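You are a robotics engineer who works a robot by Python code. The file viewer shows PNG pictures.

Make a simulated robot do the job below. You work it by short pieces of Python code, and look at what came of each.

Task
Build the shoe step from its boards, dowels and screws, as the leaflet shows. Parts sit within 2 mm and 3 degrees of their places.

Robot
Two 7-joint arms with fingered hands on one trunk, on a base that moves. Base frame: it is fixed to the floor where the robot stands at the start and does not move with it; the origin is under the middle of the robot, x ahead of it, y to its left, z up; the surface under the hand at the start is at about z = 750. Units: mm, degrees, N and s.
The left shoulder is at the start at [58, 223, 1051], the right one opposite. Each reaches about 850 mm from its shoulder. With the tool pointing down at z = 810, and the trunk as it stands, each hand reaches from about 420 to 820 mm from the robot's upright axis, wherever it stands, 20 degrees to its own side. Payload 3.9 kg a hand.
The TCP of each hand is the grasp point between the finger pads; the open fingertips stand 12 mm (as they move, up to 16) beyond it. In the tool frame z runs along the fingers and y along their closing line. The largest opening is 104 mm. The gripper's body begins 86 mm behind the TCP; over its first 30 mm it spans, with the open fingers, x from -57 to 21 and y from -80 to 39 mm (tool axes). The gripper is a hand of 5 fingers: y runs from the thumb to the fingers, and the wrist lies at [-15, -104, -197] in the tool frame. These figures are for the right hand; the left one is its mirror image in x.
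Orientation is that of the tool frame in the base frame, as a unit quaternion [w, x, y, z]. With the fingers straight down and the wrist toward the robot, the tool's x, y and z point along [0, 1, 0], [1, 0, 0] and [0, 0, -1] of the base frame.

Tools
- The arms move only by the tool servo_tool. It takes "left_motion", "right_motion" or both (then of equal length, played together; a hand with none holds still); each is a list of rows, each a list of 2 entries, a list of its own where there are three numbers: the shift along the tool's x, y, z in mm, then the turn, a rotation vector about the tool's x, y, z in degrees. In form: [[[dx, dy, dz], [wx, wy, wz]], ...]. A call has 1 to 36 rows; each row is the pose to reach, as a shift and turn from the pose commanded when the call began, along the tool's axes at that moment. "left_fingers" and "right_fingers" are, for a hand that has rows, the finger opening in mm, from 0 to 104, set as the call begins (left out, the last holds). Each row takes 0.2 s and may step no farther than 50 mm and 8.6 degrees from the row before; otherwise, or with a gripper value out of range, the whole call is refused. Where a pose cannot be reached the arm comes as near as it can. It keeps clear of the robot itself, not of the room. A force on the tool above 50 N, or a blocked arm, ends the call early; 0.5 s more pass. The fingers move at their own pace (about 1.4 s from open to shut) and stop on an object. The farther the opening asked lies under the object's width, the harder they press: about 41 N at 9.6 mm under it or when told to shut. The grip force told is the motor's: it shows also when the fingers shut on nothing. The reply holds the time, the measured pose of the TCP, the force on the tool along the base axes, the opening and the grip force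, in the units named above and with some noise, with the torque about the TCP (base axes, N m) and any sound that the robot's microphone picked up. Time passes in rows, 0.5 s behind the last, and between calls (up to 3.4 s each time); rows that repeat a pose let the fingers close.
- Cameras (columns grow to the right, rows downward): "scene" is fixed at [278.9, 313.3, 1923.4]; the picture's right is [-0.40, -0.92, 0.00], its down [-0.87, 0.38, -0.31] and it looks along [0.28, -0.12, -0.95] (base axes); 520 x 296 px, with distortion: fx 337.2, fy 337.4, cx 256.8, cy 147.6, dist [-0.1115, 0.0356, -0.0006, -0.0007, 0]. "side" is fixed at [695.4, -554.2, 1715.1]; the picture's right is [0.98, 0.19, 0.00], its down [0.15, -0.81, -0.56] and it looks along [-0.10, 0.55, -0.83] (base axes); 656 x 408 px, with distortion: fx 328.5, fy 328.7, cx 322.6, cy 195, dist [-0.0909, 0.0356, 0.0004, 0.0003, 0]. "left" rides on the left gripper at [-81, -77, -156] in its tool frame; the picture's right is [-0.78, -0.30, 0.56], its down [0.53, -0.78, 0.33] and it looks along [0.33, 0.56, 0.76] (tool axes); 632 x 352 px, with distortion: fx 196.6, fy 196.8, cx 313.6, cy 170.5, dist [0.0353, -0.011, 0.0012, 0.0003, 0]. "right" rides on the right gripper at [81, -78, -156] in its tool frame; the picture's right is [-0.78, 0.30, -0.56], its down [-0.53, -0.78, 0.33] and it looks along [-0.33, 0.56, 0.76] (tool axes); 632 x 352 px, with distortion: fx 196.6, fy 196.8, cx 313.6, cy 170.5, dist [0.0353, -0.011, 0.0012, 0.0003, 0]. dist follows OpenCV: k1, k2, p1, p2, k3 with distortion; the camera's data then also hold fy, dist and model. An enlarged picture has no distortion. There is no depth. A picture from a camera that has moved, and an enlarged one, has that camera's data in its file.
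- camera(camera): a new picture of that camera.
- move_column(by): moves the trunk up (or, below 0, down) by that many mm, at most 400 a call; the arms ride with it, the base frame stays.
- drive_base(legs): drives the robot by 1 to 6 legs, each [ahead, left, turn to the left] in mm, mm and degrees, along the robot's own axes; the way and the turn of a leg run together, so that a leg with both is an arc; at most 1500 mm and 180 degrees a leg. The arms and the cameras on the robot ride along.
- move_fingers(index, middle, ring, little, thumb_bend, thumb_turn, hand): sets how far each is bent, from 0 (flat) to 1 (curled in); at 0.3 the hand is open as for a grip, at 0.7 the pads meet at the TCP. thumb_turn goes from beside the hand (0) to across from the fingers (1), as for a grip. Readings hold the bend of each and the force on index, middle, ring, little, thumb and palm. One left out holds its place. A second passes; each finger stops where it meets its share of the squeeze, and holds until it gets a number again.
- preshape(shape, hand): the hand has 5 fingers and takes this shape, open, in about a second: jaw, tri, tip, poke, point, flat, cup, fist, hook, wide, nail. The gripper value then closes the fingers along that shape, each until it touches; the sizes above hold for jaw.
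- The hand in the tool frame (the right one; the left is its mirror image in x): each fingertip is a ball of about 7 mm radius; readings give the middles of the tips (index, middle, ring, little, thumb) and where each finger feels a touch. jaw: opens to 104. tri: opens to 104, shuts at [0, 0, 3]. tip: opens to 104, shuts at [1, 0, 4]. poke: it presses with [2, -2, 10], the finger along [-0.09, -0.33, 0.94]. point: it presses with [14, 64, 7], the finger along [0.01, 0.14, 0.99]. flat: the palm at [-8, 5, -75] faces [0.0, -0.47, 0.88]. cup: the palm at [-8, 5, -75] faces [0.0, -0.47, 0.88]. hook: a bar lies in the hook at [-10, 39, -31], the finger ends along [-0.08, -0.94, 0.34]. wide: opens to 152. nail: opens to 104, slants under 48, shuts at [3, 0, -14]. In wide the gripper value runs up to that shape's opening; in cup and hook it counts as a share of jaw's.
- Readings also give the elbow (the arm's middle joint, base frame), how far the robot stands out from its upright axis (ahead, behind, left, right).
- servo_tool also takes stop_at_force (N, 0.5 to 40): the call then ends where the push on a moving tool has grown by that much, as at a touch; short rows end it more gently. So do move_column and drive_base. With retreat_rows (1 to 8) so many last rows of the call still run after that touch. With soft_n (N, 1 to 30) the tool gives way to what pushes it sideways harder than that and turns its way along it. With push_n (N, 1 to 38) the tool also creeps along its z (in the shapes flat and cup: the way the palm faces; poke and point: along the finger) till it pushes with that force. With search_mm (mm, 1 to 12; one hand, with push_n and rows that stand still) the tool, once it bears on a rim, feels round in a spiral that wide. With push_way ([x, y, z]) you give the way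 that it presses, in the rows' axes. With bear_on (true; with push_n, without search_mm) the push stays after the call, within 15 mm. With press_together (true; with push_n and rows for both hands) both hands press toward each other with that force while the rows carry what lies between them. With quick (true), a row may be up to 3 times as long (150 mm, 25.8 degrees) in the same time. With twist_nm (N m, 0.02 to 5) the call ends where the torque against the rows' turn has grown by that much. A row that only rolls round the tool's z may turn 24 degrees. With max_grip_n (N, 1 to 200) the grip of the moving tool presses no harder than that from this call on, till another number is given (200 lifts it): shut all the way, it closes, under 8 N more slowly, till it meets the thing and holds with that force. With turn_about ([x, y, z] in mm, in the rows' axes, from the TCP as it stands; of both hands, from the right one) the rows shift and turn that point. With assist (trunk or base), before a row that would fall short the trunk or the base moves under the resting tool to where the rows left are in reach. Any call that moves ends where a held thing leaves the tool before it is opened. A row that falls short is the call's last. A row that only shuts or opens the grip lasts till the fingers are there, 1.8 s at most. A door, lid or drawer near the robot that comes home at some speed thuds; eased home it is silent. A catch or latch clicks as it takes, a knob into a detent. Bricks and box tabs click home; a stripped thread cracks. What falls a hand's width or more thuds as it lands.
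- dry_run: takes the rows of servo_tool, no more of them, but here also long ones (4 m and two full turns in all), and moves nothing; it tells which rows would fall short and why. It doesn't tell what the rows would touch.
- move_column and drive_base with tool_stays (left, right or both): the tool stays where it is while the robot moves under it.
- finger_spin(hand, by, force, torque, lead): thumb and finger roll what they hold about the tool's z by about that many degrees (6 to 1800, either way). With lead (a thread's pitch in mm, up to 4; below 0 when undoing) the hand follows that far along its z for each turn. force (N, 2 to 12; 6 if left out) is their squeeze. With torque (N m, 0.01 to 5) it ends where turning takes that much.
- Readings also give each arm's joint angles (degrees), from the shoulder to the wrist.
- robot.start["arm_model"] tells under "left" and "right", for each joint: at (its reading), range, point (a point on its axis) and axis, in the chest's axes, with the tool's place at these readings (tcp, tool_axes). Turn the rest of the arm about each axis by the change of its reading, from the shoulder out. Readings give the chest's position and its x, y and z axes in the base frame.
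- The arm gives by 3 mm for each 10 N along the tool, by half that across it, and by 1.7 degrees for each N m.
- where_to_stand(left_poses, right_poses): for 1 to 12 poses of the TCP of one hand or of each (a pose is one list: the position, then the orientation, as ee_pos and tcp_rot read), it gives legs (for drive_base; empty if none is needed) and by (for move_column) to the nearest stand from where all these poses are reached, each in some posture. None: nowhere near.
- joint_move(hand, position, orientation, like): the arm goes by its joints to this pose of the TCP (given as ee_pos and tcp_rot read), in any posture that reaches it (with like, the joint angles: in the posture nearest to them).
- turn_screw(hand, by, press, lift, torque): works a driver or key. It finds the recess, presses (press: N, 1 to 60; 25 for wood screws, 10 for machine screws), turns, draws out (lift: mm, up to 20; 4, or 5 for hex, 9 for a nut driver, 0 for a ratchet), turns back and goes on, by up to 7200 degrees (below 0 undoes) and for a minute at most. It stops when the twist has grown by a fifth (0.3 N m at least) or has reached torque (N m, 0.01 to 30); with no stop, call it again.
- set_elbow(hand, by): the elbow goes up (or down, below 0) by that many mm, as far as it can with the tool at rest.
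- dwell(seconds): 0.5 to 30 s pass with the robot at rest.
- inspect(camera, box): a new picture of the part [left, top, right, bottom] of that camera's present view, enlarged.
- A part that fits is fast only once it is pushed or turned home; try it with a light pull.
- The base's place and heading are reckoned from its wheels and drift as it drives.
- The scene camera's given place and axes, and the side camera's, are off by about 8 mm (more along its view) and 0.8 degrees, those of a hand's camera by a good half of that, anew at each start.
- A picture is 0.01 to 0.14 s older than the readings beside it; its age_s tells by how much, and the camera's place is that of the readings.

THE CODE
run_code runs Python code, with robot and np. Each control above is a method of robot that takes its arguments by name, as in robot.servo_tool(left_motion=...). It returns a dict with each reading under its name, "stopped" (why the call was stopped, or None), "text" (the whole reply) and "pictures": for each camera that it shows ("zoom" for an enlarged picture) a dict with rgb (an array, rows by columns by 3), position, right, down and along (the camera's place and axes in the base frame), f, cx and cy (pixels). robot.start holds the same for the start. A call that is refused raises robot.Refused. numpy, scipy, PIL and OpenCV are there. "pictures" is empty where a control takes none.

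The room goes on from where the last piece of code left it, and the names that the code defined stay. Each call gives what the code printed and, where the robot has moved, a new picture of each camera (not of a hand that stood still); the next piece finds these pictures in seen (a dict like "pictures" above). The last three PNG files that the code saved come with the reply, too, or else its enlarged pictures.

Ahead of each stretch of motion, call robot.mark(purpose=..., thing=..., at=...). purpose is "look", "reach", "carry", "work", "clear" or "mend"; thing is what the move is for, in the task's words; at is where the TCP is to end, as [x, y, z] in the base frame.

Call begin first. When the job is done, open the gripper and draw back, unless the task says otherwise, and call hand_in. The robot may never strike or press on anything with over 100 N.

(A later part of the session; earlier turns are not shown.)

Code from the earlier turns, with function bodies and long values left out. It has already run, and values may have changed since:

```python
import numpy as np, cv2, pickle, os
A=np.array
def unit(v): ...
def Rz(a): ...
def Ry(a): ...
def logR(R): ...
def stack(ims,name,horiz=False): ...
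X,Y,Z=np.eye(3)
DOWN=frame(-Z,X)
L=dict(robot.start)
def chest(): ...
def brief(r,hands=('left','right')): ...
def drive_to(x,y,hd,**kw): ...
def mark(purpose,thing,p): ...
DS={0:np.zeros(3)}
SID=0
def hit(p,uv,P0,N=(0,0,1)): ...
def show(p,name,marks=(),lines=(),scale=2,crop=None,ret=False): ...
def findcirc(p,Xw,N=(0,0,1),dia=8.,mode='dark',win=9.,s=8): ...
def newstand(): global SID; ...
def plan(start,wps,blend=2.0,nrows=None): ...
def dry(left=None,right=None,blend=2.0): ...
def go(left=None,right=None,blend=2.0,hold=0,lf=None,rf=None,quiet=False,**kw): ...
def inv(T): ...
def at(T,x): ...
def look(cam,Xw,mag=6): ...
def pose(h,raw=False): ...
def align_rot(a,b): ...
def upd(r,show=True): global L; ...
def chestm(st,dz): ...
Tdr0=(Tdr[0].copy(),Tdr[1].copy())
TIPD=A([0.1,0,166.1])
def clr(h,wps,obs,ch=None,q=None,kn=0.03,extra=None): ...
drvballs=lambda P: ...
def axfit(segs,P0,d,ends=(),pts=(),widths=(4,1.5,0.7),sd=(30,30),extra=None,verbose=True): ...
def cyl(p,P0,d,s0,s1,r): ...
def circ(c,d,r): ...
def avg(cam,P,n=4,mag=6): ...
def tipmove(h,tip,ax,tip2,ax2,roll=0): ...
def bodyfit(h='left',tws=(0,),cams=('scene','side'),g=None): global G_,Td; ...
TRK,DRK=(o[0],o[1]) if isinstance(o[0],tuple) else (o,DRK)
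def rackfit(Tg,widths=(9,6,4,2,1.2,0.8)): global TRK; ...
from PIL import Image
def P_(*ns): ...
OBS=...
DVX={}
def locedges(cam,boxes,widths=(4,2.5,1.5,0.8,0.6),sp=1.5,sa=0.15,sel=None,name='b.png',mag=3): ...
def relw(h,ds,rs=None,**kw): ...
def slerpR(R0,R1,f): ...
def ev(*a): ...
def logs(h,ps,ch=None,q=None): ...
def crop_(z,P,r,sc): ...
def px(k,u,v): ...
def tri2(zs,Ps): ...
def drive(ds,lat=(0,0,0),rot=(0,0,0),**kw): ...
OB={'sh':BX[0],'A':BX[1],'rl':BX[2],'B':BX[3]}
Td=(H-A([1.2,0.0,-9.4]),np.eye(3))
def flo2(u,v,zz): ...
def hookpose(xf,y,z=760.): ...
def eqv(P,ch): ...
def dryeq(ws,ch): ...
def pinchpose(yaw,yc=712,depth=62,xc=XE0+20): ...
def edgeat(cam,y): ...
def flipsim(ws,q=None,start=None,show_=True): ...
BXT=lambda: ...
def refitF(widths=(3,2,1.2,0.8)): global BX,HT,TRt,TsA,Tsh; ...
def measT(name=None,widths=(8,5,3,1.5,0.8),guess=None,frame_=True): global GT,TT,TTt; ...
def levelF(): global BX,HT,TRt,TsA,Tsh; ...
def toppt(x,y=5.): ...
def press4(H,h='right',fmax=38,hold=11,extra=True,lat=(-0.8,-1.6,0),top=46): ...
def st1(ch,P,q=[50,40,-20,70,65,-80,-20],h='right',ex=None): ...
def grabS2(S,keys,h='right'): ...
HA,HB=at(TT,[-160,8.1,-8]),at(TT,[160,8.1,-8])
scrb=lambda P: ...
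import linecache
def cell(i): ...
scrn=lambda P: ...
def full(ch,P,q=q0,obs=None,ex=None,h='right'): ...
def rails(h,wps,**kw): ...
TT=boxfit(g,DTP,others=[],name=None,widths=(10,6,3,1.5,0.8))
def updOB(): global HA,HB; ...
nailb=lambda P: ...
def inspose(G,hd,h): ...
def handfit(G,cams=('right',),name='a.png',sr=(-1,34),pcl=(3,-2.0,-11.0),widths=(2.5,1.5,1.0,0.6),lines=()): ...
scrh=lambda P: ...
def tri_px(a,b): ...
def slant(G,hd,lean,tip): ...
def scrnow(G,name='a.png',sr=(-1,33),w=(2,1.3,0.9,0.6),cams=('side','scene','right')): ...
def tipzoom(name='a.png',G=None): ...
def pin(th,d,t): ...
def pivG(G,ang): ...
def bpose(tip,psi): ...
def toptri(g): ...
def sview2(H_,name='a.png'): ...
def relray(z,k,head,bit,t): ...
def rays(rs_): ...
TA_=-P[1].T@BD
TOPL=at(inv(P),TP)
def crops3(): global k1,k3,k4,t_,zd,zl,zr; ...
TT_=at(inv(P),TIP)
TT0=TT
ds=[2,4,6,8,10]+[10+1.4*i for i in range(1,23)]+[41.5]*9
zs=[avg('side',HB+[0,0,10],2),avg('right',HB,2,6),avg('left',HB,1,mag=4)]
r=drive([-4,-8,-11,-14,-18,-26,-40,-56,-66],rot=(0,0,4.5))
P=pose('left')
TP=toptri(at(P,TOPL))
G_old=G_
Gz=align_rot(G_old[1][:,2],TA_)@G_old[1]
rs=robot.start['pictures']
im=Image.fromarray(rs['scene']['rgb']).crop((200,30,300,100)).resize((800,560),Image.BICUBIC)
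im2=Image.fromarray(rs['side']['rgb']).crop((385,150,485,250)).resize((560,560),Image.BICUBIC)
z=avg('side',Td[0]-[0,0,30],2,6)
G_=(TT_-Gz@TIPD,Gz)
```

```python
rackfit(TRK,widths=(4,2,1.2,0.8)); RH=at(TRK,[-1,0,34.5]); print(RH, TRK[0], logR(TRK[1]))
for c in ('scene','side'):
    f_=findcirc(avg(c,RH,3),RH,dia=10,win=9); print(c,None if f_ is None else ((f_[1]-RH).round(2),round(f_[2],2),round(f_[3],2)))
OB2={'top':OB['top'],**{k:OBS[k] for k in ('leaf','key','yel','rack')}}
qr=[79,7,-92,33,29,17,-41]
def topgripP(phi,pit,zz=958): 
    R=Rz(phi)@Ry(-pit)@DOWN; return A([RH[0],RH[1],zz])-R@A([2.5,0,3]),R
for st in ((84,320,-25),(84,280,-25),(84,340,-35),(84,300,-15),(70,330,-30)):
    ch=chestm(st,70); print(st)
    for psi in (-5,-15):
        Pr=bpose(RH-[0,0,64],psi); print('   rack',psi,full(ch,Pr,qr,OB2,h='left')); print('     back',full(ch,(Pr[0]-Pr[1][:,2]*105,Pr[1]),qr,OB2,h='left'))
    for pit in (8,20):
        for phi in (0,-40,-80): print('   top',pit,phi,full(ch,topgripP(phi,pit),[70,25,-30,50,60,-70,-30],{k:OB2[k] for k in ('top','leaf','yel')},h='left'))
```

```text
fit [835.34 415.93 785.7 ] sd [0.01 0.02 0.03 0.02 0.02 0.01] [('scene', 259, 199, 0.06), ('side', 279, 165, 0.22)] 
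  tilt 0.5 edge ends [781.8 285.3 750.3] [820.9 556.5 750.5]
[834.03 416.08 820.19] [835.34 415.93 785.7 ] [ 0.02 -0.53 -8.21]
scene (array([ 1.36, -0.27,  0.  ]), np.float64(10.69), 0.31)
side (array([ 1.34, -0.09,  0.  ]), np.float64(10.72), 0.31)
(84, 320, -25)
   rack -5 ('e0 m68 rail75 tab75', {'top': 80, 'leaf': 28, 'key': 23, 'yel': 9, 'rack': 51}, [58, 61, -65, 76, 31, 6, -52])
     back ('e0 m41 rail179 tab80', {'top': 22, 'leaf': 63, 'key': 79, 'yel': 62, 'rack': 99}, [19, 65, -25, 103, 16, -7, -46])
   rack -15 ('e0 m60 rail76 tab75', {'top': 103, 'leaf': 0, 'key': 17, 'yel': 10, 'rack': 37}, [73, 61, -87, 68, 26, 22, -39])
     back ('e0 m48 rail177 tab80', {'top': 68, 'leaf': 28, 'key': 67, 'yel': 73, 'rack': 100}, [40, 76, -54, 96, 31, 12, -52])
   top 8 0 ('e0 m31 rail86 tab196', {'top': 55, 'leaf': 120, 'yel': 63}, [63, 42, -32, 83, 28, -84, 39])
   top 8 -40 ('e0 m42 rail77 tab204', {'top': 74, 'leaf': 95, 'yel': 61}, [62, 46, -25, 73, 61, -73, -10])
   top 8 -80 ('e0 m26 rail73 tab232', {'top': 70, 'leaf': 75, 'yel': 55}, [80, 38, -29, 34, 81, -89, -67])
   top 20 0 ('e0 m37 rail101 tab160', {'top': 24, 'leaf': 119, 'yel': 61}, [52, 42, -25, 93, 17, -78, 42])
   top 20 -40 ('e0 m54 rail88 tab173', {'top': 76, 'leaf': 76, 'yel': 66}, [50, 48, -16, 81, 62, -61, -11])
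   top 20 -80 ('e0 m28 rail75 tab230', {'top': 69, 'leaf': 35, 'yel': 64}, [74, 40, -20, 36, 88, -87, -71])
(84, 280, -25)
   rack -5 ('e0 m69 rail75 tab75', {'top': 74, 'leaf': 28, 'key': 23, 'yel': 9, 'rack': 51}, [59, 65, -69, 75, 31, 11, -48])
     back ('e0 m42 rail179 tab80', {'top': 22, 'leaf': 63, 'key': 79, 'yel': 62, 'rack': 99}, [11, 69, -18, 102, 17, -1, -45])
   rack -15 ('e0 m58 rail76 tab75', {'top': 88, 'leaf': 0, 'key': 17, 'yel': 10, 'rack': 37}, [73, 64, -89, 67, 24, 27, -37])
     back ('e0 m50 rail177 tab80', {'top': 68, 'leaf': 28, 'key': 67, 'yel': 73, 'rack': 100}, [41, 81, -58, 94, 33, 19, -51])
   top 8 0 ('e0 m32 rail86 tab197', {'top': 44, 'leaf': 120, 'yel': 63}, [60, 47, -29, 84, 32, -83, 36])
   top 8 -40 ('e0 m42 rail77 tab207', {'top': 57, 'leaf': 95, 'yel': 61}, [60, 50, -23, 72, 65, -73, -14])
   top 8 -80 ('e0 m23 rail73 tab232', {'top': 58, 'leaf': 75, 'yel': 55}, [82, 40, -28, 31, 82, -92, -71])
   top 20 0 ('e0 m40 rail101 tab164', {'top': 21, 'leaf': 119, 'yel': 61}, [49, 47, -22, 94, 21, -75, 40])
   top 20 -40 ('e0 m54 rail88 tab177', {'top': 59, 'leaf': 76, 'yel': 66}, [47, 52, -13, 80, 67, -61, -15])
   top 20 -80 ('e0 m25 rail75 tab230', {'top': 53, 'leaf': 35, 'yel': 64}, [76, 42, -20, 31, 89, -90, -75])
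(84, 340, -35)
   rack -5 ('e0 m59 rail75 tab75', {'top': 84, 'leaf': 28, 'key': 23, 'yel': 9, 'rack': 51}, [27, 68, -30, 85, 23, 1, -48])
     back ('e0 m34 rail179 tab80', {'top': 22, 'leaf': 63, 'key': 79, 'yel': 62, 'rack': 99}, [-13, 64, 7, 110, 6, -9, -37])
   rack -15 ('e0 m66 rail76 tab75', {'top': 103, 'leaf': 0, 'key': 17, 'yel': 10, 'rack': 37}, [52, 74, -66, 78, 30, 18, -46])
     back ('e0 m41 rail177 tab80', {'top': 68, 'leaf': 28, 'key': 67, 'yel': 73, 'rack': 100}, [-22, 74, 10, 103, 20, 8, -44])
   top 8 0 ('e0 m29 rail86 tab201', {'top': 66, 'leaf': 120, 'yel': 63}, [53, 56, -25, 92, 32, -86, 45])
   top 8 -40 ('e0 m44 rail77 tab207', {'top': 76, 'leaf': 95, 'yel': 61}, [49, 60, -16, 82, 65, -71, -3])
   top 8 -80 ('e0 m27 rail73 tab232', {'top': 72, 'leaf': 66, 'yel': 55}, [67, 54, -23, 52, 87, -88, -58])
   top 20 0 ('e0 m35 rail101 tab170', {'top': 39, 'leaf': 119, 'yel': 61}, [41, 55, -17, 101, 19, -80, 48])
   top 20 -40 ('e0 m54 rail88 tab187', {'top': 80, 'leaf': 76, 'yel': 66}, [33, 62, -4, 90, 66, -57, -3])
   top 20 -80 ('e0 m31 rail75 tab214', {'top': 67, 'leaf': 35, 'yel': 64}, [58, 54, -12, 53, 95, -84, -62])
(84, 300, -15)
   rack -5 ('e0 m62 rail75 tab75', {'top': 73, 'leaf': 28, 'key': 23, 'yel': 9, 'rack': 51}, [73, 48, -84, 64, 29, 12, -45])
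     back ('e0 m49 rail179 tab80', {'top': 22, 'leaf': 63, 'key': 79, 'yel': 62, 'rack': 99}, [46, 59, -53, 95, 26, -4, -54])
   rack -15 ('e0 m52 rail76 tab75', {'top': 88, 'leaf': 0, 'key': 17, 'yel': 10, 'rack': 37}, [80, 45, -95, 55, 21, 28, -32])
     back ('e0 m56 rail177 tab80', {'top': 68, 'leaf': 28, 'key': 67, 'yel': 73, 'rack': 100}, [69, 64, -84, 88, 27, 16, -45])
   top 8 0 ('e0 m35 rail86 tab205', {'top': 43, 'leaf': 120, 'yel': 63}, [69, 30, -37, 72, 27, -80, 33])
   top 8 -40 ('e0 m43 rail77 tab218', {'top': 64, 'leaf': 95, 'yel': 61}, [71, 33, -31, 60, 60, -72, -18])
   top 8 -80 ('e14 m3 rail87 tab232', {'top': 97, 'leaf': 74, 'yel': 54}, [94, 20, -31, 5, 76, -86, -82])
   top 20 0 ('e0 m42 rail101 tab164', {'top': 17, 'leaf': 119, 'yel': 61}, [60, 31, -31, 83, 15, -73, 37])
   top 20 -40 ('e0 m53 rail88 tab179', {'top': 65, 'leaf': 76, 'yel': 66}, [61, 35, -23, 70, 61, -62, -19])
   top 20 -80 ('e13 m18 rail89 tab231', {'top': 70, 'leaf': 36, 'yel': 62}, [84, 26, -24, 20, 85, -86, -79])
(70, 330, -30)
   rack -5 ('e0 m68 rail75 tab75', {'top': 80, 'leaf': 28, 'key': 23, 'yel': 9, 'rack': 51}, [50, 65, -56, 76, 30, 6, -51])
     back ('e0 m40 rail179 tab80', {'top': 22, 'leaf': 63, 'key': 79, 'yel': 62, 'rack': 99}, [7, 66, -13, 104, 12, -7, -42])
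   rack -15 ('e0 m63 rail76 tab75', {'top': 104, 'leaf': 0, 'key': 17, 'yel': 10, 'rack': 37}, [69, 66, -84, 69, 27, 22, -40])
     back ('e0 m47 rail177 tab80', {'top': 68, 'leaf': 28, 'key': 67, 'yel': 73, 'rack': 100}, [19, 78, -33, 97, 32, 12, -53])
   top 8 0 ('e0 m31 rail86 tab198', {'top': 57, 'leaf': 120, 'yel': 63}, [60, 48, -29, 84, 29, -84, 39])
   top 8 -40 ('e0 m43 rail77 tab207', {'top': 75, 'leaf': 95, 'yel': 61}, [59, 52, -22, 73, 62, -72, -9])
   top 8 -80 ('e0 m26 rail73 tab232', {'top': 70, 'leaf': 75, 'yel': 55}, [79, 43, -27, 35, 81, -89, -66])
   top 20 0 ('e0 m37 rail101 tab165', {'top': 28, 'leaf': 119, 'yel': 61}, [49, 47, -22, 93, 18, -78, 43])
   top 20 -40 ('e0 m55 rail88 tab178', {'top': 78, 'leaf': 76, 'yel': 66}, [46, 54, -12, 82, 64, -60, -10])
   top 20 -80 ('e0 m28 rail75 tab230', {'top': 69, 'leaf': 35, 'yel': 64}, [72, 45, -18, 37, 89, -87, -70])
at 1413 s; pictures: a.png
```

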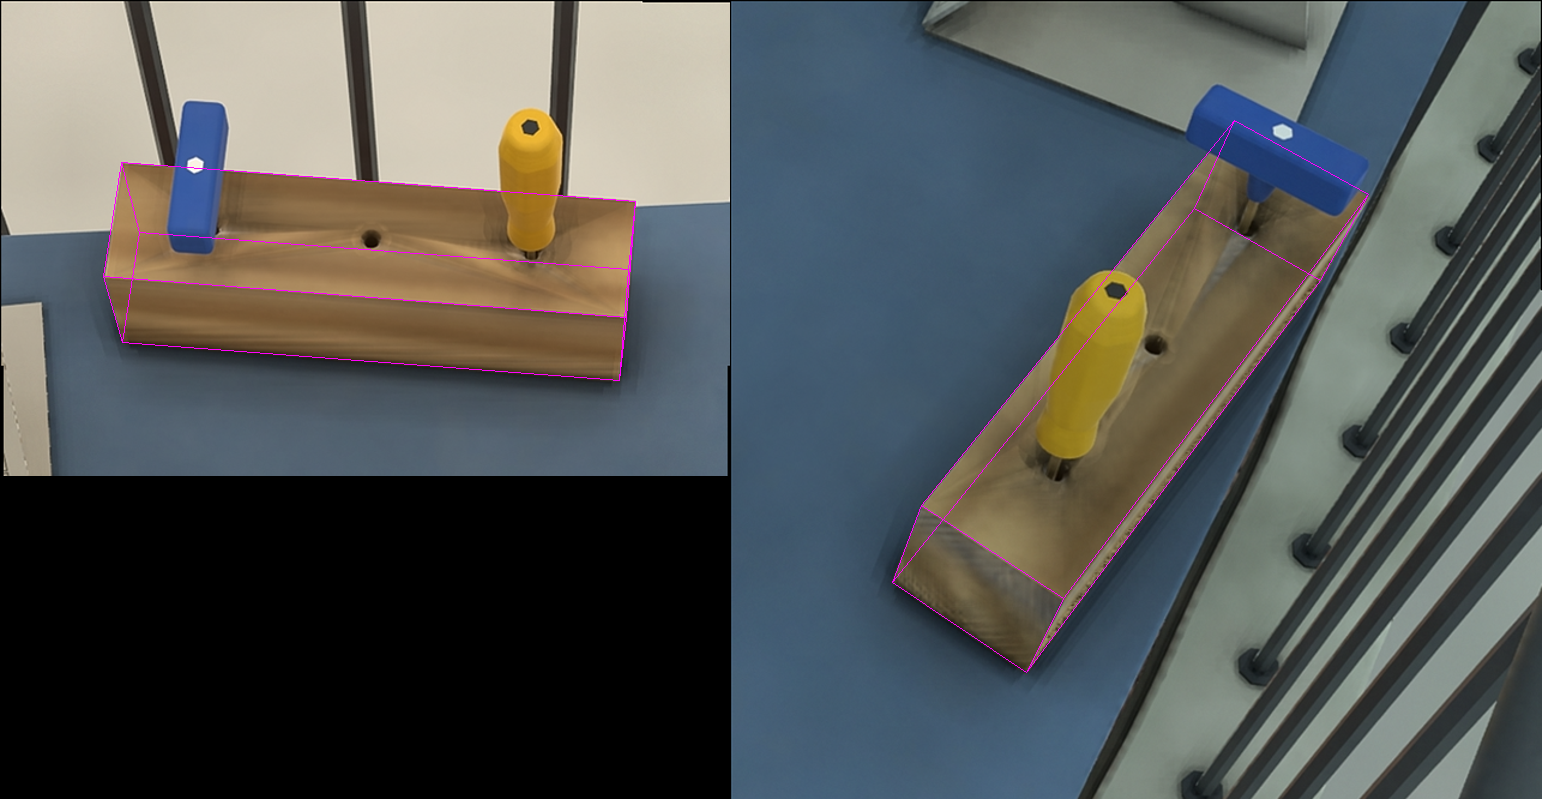

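```python
RH=A([835.4,415.9,820.4])
print([l for l in r['text'].split('\n') if l.startswith(('stands','robot x','trunk','chest'))])
print([ (k,v) for k,v in L.items() if 'stand' in k])
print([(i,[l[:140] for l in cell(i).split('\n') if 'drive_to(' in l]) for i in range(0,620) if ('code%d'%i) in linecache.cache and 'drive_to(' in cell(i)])
z=look('side',A([100,356,750.]),3); show(z,'a.png',scale=2,lines=[[A([174,100,750.]),A([174,700,750.])],[A([19,356,0.]),A([19,356,1200.])]])
z=look('scene',A([150,356,750.]),3); show(z,'b.png',scale=2,lines=[[A([174,100,750.]),A([174,700,750.])]])
```

```text
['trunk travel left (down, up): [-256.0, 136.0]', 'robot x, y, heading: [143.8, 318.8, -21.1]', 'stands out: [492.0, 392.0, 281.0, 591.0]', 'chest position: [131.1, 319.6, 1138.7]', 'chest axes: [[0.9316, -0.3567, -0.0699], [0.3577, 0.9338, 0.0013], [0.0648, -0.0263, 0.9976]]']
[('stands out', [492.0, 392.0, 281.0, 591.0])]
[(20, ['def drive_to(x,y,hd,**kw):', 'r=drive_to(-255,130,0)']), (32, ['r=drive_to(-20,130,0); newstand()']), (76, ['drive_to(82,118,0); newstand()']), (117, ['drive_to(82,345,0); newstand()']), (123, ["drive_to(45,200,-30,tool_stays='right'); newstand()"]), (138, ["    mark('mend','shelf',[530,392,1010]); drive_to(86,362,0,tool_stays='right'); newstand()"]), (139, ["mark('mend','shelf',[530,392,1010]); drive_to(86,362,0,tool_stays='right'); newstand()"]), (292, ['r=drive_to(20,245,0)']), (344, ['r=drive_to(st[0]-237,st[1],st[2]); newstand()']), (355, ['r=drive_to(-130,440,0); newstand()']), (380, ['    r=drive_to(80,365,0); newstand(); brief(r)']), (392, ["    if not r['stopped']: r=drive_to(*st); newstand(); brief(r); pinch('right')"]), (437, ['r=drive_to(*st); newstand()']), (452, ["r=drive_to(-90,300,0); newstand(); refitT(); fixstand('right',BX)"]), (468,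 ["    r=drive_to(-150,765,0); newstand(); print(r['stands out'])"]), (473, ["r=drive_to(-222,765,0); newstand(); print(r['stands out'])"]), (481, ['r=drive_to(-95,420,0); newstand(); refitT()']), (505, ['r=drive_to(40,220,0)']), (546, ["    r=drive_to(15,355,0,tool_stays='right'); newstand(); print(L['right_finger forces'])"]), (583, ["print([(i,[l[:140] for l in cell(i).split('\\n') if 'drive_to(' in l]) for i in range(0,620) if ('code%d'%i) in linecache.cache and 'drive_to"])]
at 1413 s; pictures: a.png, b.png
```

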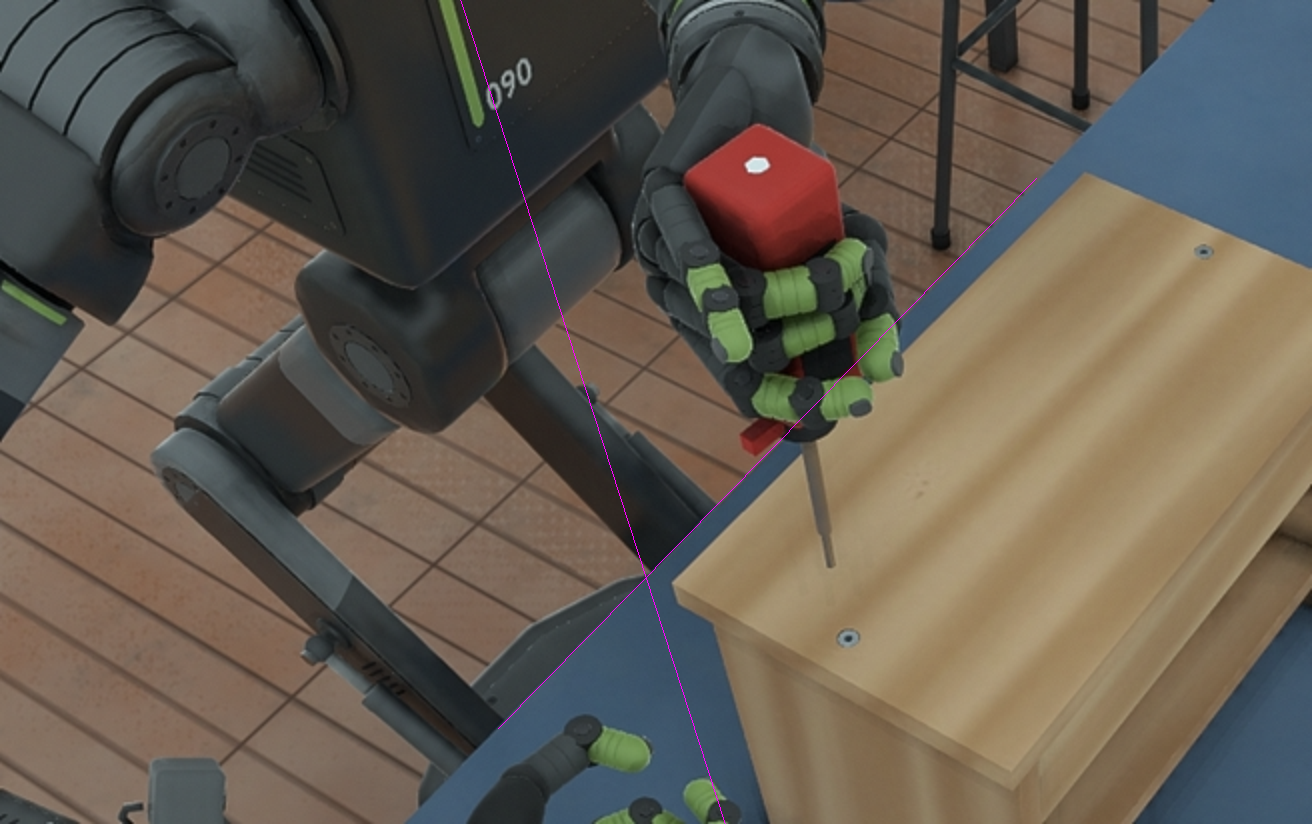

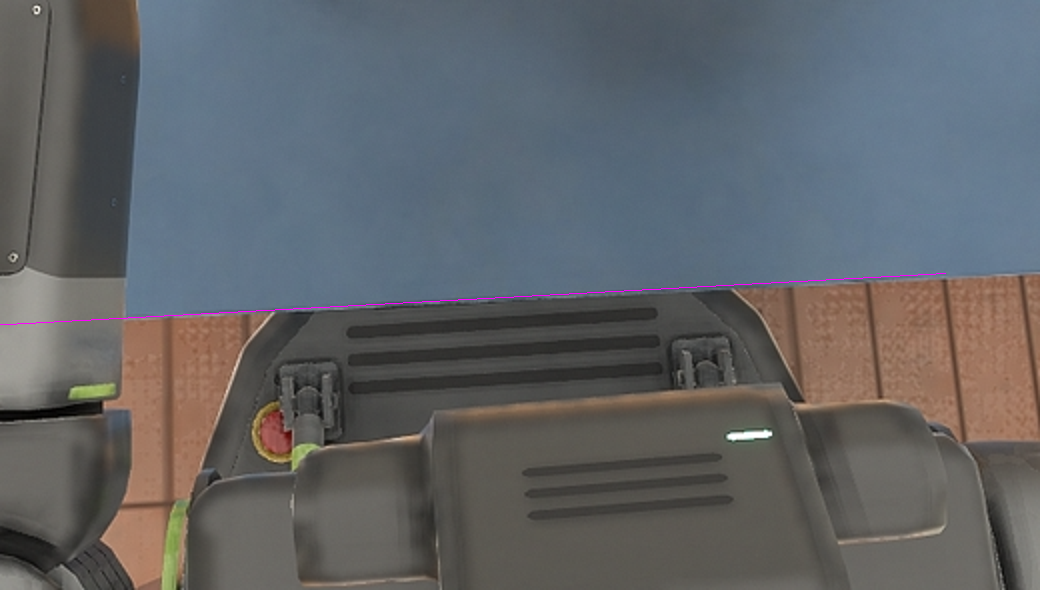

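```python
Ph=bpose(RH+[0,0,14],-4); mark('carry','electric driver',Ph[0]-[0,0,78])
r=drive_to(70,330,-30,tool_stays='left'); newstand()
P=pose('left'); TP=toptri(at(P,TOPL)); print('top mark offset',(TP-at(P,TOPL)).round(2))
dv=locedges('right',BXT(),name=None,widths=(8,5,3,1.5,0.8),sp=5,sa=0.5); print(pose('right')[0]-pose('right',True)[0])
dv=locedges('left',BXT(),name=None,widths=(8,5,3,1.5,0.8),sp=5,sa=0.5); print(pose('left')[0]-pose('left',True)[0])
```

```text
t=1417.6 stopped=None | stops so far: 1, the hardest at 52 N
  L [ 501.2  129.5 1203.4] z [ 0.98 -0.21 -0.06] y [-0.21 -0.97 -0.14] F [ 0.4 -0.6 -3.4] M [-0.01 -0.19  0.  ] gap 1.4 grip 93.4 q [ 95  28 -66 133  25 -91 -22]
  R [ 274.  -158.9 1009.5] z [ 0.51  0.85 -0.12] y [ 0.85 -0.52 -0.1 ] F [ 0.2 -0.7  0.3] M [-0.01  0.02  0.03] gap 21.8 grip 0.2 q [-13  66  19 104 141 -48  16]
stand [ 68.85 327.99 -29.52]
[(np.float64(8.33), 0.17), (np.float64(8.44), 0.16)]
  tri [ 444.76  137.01 1262.58] miss [0.01, 0.01]
top mark offset [-2.37 -2.93  1.22]
asm [ 154.49 -240.44 1114.03] sd [0.07 0.05 0.06 0.   0.01 0.01] [('right', 0, 0), ('right', 0, 0), ('right', 0, 0), ('right', 10, 7), ('right', 184, 152), ('right', 0, 0), ('right', 447, 381), ('right', 533, 449), ('right', 0, 0)]
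  dv [ 1.45 -2.07 -3.48 -0.03  0.07 -0.  ]
[-1.95 -3.64  1.39]
asm [ 364.94  251.57 1142.76] sd [2.31 1.75 1.79 0.14 0.18 0.15] [('left', 0, 0), ('left', 0, 0), ('left', 45, 45), ('left', 0, 0), ('left', 0, 0), ('left', 2, 2), ('left', 0, 0), ('left', 0, 0), ('left', 0, 0)]
  dv [-1.47 -2.75  1.6   0.03 -0.03 -0.06]
[-1.31 -3.36 -0.26]
at 1418 s; pictures: scene, right, side, 6699_zoom.png, 6700_zoom.png, 6701_zoom.png
```

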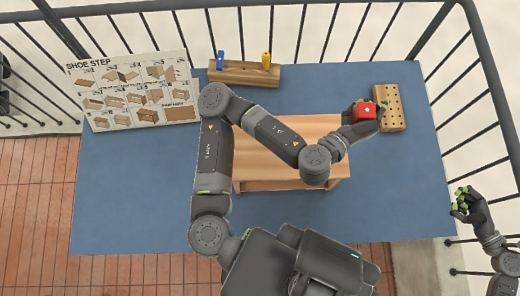

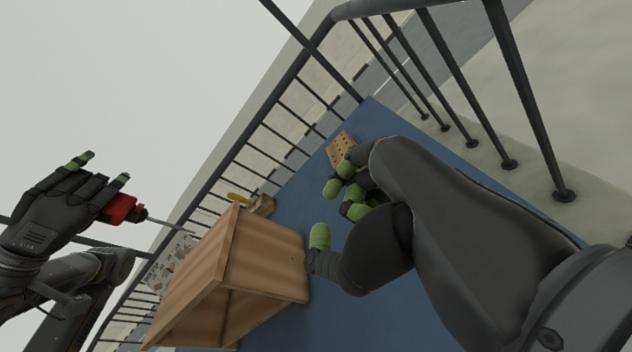

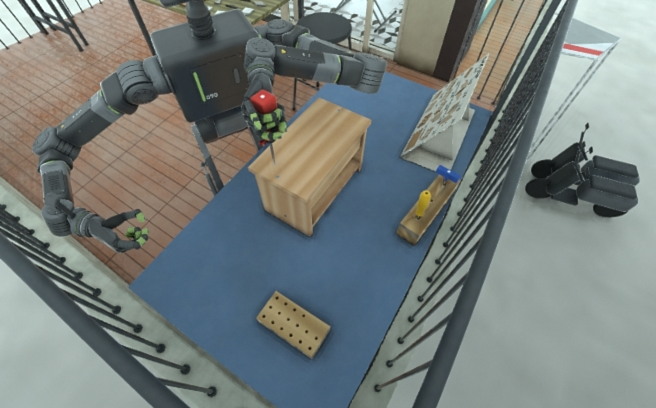

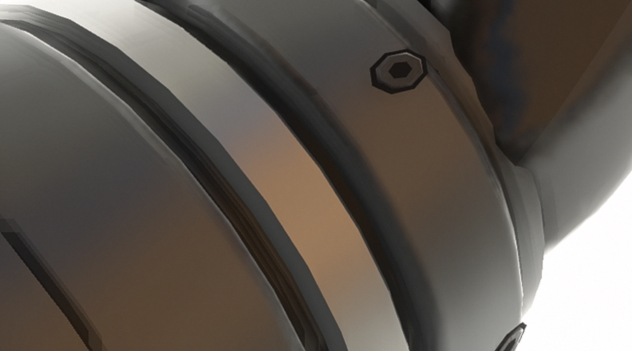

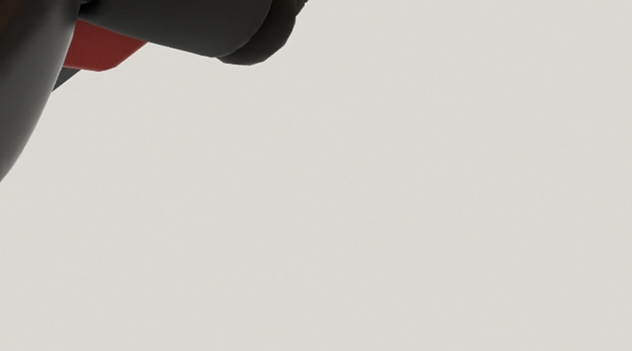

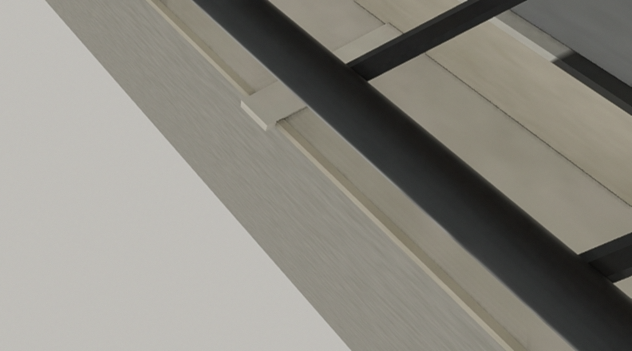

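```python
DS[SID][:2]+=A([-2.0,-3.3]); D=DS[SID].copy(); DVX[('left',L['time_s'])]=np.zeros(6); DVX[('right',L['time_s'])]=np.zeros(6)
P=pose('left'); print((TP-at(P,TOPL)).round(2))
YT=toptri if False else None
zs=[avg(c,A([818,332,952.]),2,6) for c in ('scene','side')]; ys=[findcirc(z,A([818,332,952.]),dia=8,win=14) for z in zs]; YT=tri2(zs,[y_[1] for y_ in ys])
psi=-2; Ph=bpose(RH+[0,0,14],psi)
wl=[(A([700,330,1215.]),slerpR(P[1],Ph[1],0.6)),(Ph[0]+[-12,0,110],Ph[1]),(Ph[0],Ph[1],20)]
clr('left',wl,OB2,extra=drvballs); pl=plan(P,wl); print([q.round().astype(int).tolist() for q in logs('left',pl)[::3]]); r=dry(left=wl)
Pe=bpose(RH-[0,0,64],psi); print('yellow top in tool at the end',at(inv(Pe),YT).round(1),'lower',at(inv(Pe),[823,336,880]).round(1),'key',at(inv(Pe),[840,485,889]).round(1)); print(full(chest(),Pe,logs('left',pl)[-1],OB2,h='left'))
```

```text
[-0.37  0.37  1.22]
  tri [814.26 335.29 945.9 ] miss [0.06, 0.06]
  err 0.0 marg 9 {'top': 52, 'leaf': 50, 'key': 53, 'yel': 36, 'rack': 13} rail 56 end [ 63  68 -65  80  54  -1 -69]
[[97, 31, -68, 133, 27, -88, -20], [94, 53, -64, 134, 34, -72, -27], [91, 71, -62, 126, 44, -51, -39], [85, 77, -65, 111, 48, -32, -51], [83, 74, -73, 91, 62, -15, -70], [76, 71, -74, 84, 61, -7, -71], [64, 68, -66, 80, 54, -2, -69]]
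rows 20 every row is in reach
left fingertips at the last pose, as now bent (base frame): [[976.0, 50.0, 986.0], [959.0, 86.0, 1008.0], [964.0, 81.0, 1022.0], [951.0, 18.0, 1031.0], [979.0, 65.0, 989.0]]
yellow top in tool at the end [ 36.9  78.8 -75.8] lower [-27.9  87.5 -63.6] key [-40.5 -61.8 -52.3]
('e0 m71 rail73 tab75', {'top': 70, 'leaf': 36, 'key': 25, 'yel': 8, 'rack': 54}, [50, 62, -57, 73, 47, 5, -69])
at 1418 s; pictures: scene, side, 6704_zoom.png, 6705_zoom.png, 6706_zoom.png
```

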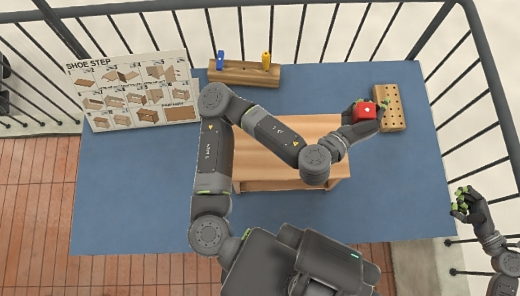

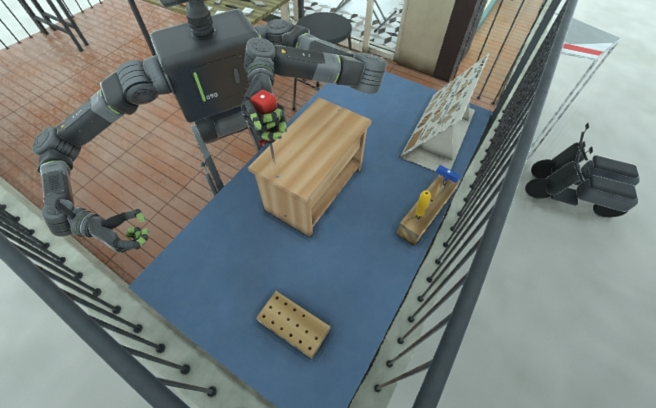

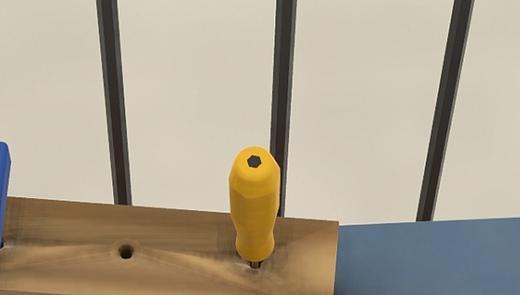

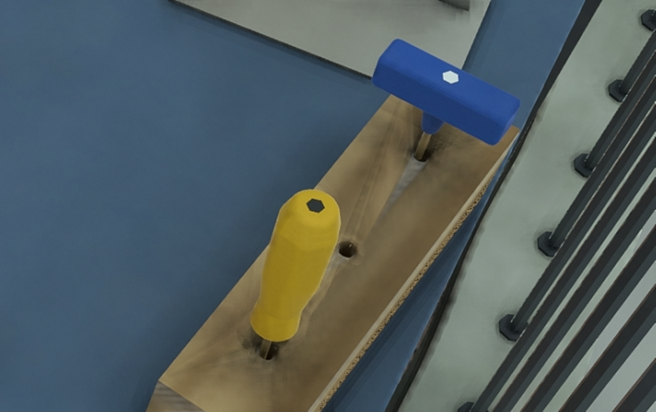

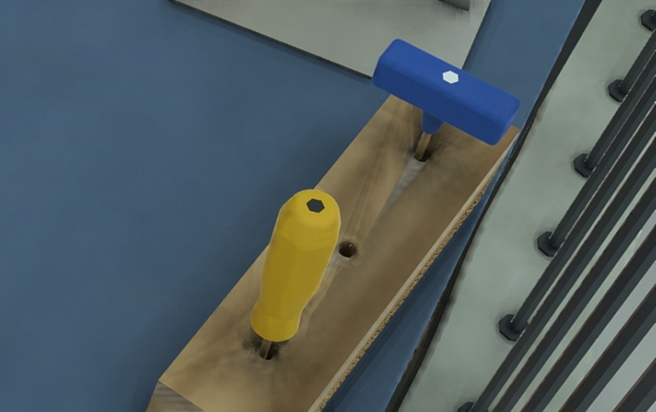

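```python
r=go(left=wl,hold=1)
P=pose('left'); TP=toptri(at(P,TOPL)); t_=at(P,TT_); print('top mark - hole',(TP-RH).round(2),'predicted tip - hole',(t_-RH).round(2))
g=(t_+RH)/2; zd=avg('side',g,4); zc=avg('scene',g,4); zl=avg('left',g,2,mag=4)
i1,k1=crop_(zd,g,30,10); i2,k2=crop_(zc,g,30,10); i3,k3=crop_(zl,g,100,3); stack([i1,i2,i3],'a.png',True)
```

```text
t=1422.9 stopped=None | left joints allow a turn about the tool's z of: [210.0, -360.0] | stops so far: 1, the hardest at 52 N
  L [891.9 414.7 993.4] z [ 1.   -0.04 -0.06] y [-0.05 -0.99 -0.15] F [ 0.3  1.  -3.2] M [-0.   -0.16  0.01] gap 1.1 grip 91.3 q [ 64  68 -66  80  60  -1 -75]
[(np.float64(8.4), 0.19), (np.float64(8.37), 0.16)]
  tri [ 837.02  417.72 1053.2 ] miss [0.02, 0.02]
top mark - hole [  1.62   1.82 232.8 ] predicted tip - hole [-0.44 -1.29 12.64]
at 1423 s; pictures: scene, left, side, a.png
```

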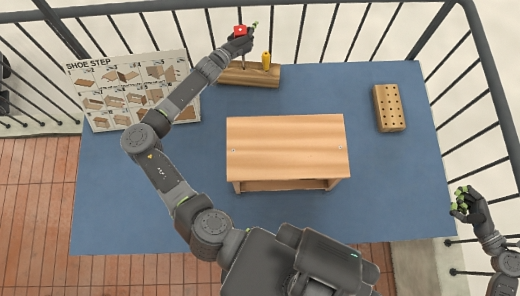

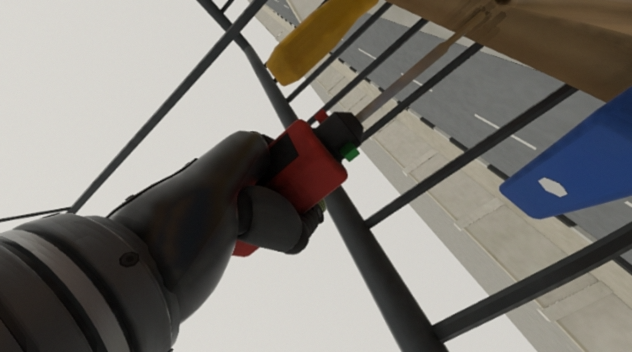

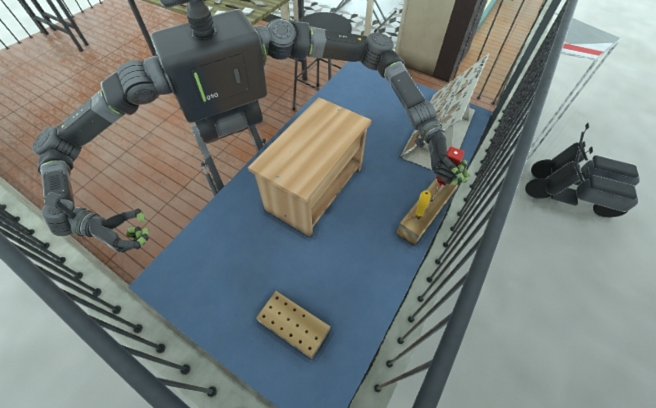

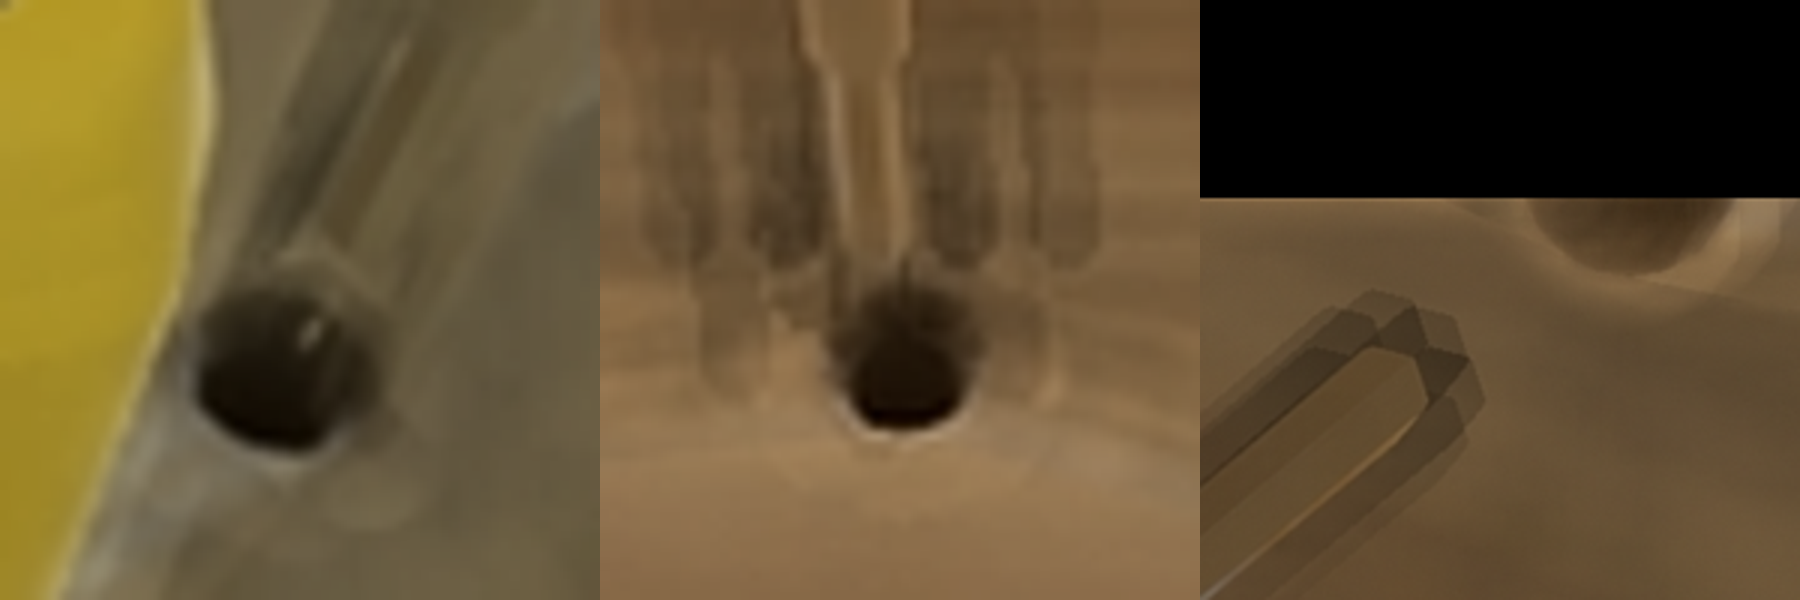

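```python
zt=TP[2]-220.0
a_=hit(zd,px(k1,335,232),zt); b_=hit(zc,px(k2,272,246),zt); print((a_-RH).round(2),(b_-RH).round(2))
print('hole',(hit(zd,px(k1,288,368),RH[2])-RH).round(2),(hit(zc,px(k2,304,358),RH[2])-RH).round(2))
zd2=avg('side',t_+Z*45,3); zc2=avg('scene',t_+Z*30,3)
TIP,BD=axfit([(zc2,3,19,2.1),(zc2,27,45,3.3),(zd2,4,20,2.1),(zd2,28,45,3.3),(zd2,45,64,3.3)],(a_+b_)/2,unit(TP-(a_+b_)/2),widths=(1.5,0.8,0.6),sd=(1.5,0.2)); print((TIP-RH).round(2),(unit(TP-TIP)*1000).round(1))
stack([show(z,None,lines=[cyl(z,TIP,BD,0,22,2.15),cyl(z,TIP,BD,24,85,3.3),circ(RH,Z,5)],crop=(TIP+BD*22,r_),scale=350/r_) for z,r_ in ((zc2,60),(zd2,70))],'a.png',True)
```

```text
[-0.71  0.06 12.8 ] [ 0.26  1.4  12.8 ]
hole [ 0.27  0.06 -0.  ] [-0.19 -0.07 -0.  ]
  axis [834.9  417.01 833.21] [0.02 0.   1.  ] res [-0.1   0.09 -0.44  0.44 -0.  ] r [2.35 3.35 1.85 3.05 3.1 ]
[-0.5   1.11 12.81] [  9.6   3.2 999.9]
at 1423 s; pictures: a.png
```

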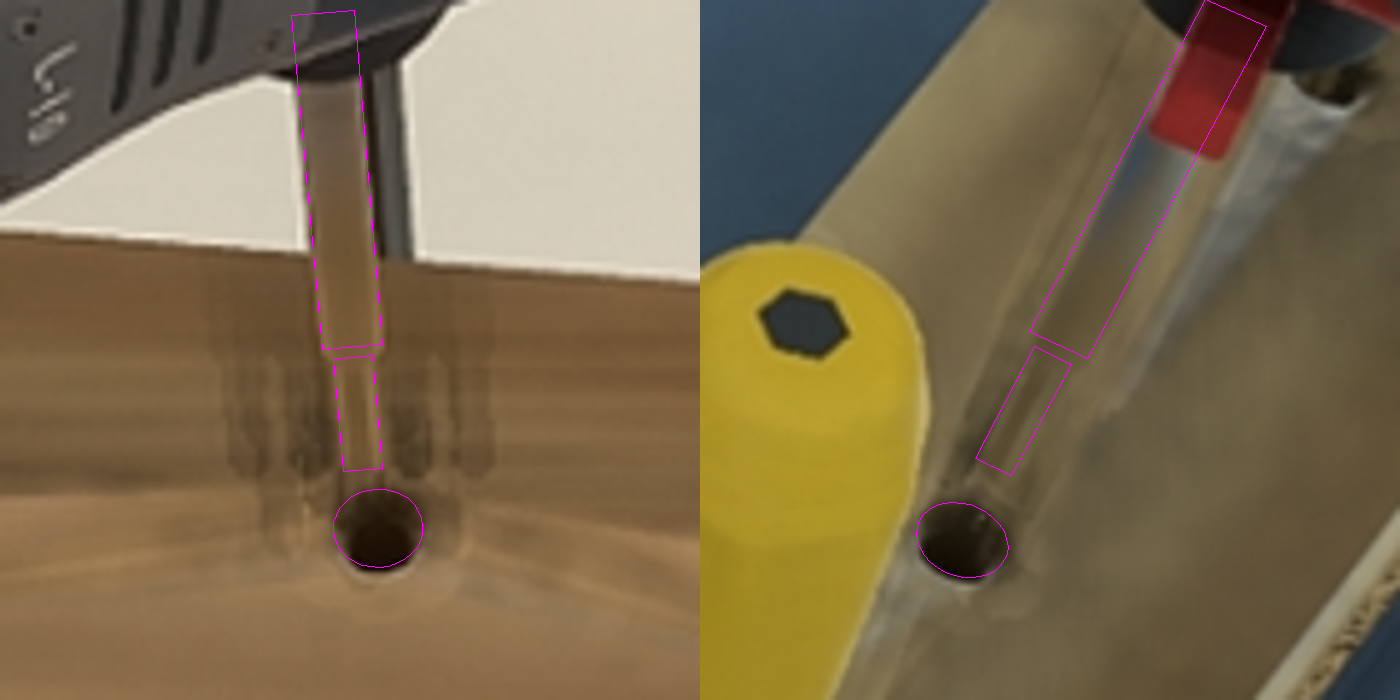

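```python
TIP=RH+[-0.3,1.2,12.8]; BD=unit(TP-TIP); TT_=at(inv(P),TIP); TA_=-P[1].T@BD; TOPL=at(inv(P),TP)
wl=[tipmove('left',TIP,BD,RH+[0,0,dz],Z)+(v,2) for dz,v in ((6,4),(-12,5),(-56,5))]
r=go(left=wl,blend=1,stop_at_force=2.5)
P=pose('left'); TP=toptri(at(P,TOPL)); print('top mark - hole',(TP-RH).round(2))
T0_=TRK; rackfit(TRK,widths=(4,2,1.2,0.8)); print('rack moved',(TRK[0]-T0_[0]).round(2))
```

```text
t=1426.5 stopped=None | left joints allow a turn about the tool's z of: [220.0, -360.0] | stops so far: 1, the hardest at 52 N
  L [889.6 414.2 925.9] z [ 1.   -0.04 -0.05] y [-0.05 -0.99 -0.15] F [-0.3  1.2 -3.1] M [ 0.1  -0.25 -0.05] gap 1.0 grip 91.0 q [ 51  63 -58  75  55   4 -76]
[(np.float64(8.38), 0.15), (np.float64(8.42), 0.17)]
  tri [835.38 415.13 985.05] miss [0.14, 0.14]
top mark - hole [ -0.02  -0.77 164.65]
fit [835.32 415.87 785.56] sd [0.02 0.03 0.05 0.03 0.03 0.01] [('scene', 172, 127, 0.07), ('side', 244, 141, 0.24)] 
  tilt 0.5 edge ends [781.7 285.2 750.1] [820.9 556.4 750.4]
rack moved [-0.02 -0.06 -0.15]
at 1427 s; pictures: scene, left, side, a.png
```

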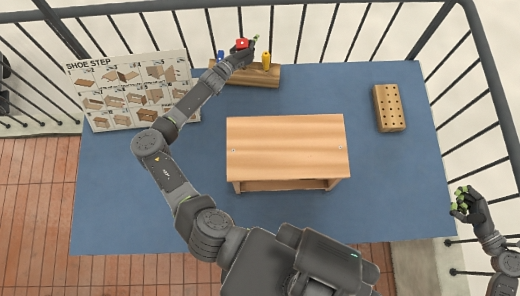

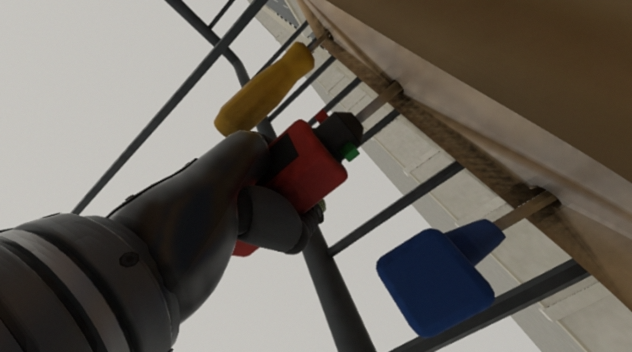

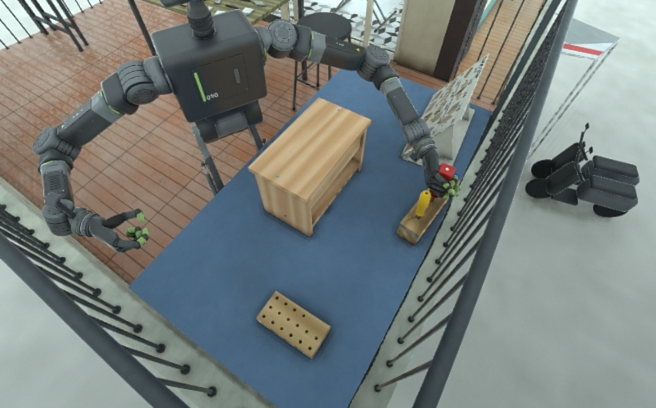

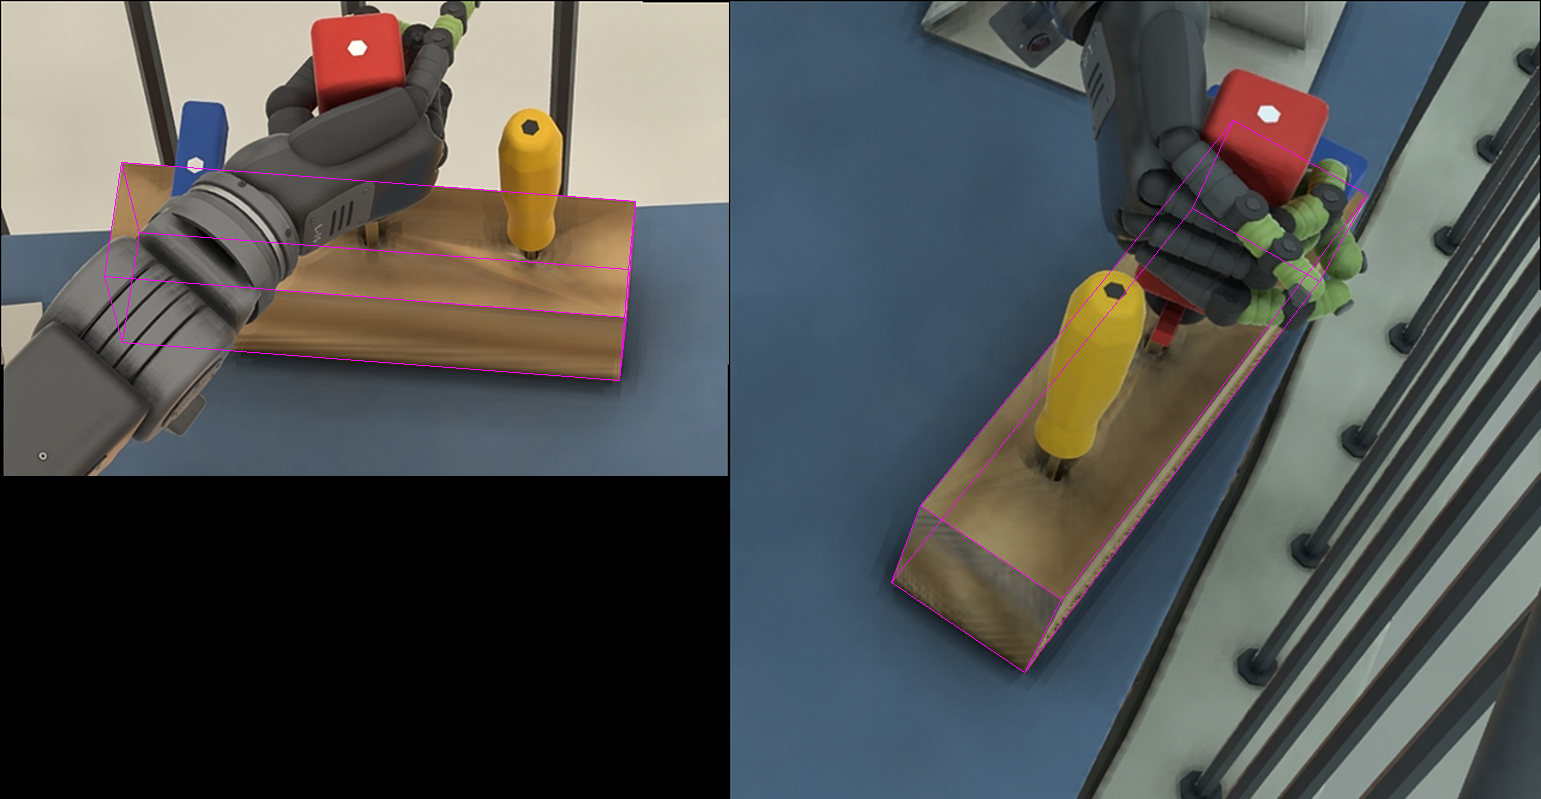

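```python
r=relw('left',[(0,0.3,-z_) for z_ in (3.5,6,7.8,9.2,10.2)],stop_at_force=2.5)
P=pose('left'); TP=toptri(at(P,TOPL)); print('top mark',TP.round(2))
if TP[2]<978.2:
    mark('clear','electric driver',P[0]+[-40,0,120])
    r=upd(robot.move_fingers(hand='left',index=.495,middle=.495,ring=.495,little=.45,thumb_bend=.48),False); brief(r,['left'])
    print(L['left_bend'],L['left_finger forces'],L['left_fingertips'])
    TP=toptri(TP); print('top mark',TP.round(2)); rackfit(TRK,widths=(4,2,1.2,0.8)); print('rack moved',(TRK[0]-T0_[0]).round(2))
```

```text
t=1427.7 stopped=None | left joints allow a turn about the tool's z of: [220.0, -360.0] | stops so far: 1, the hardest at 52 N
  L [890.3 413.8 917.7] z [ 1.   -0.04 -0.05] y [-0.04 -0.99 -0.15] F [ 0.9 -0.1 -0.7] M [ 0.11 -0.14 -0.02] gap 1.0 grip 91.1 q [ 51  62 -58  74  55   6 -76]
[(np.float64(8.4), 0.18), (np.float64(8.45), 0.16)]
  tri [835.05 415.12 976.1 ] miss [0.08, 0.08]
top mark [835.05 415.12 976.1 ]
t=1429.0 stopped=None | stops so far: 1, the hardest at 52 N
  L [888.7 413.  916.4] z [ 1.   -0.04 -0.05] y [-0.04 -0.99 -0.14] F [0.3 0.8 0.9] M [ 0.05  0.05 -0.04] gap 52.1 grip 0.8 q [ 50  62 -57  74  55   6 -76]
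[0.49, 0.49, 0.51, 0.46, 0.5, 1.0] [0.0, 0.0, 0.1, 0.6, 0.9, 0.2] [[-7.0, 37.2, 0.7], [12.5, 33.9, 5.2], [29.0, 33.5, 0.1], [41.8, 38.3, -11.7], [5.7, -29.0, 1.0]]
[(np.float64(8.39), 0.16), (np.float64(8.45), 0.17)]
  tri [836.69 417.59 976.09] miss [0.12, 0.12]
top mark [836.69 417.59 976.09]
fit [835.35 415.88 785.39] sd [0.02 0.02 0.06 0.03 0.04 0.01] [('scene', 173, 127, 0.09), ('side', 242, 142, 0.21)] 
  tilt 0.4 edge ends [781.6 285.3 750. ] [821.  556.4 750.2]
rack moved [ 0.01 -0.05 -0.32]
at 1429 s; pictures: scene, left, side, a.png
```

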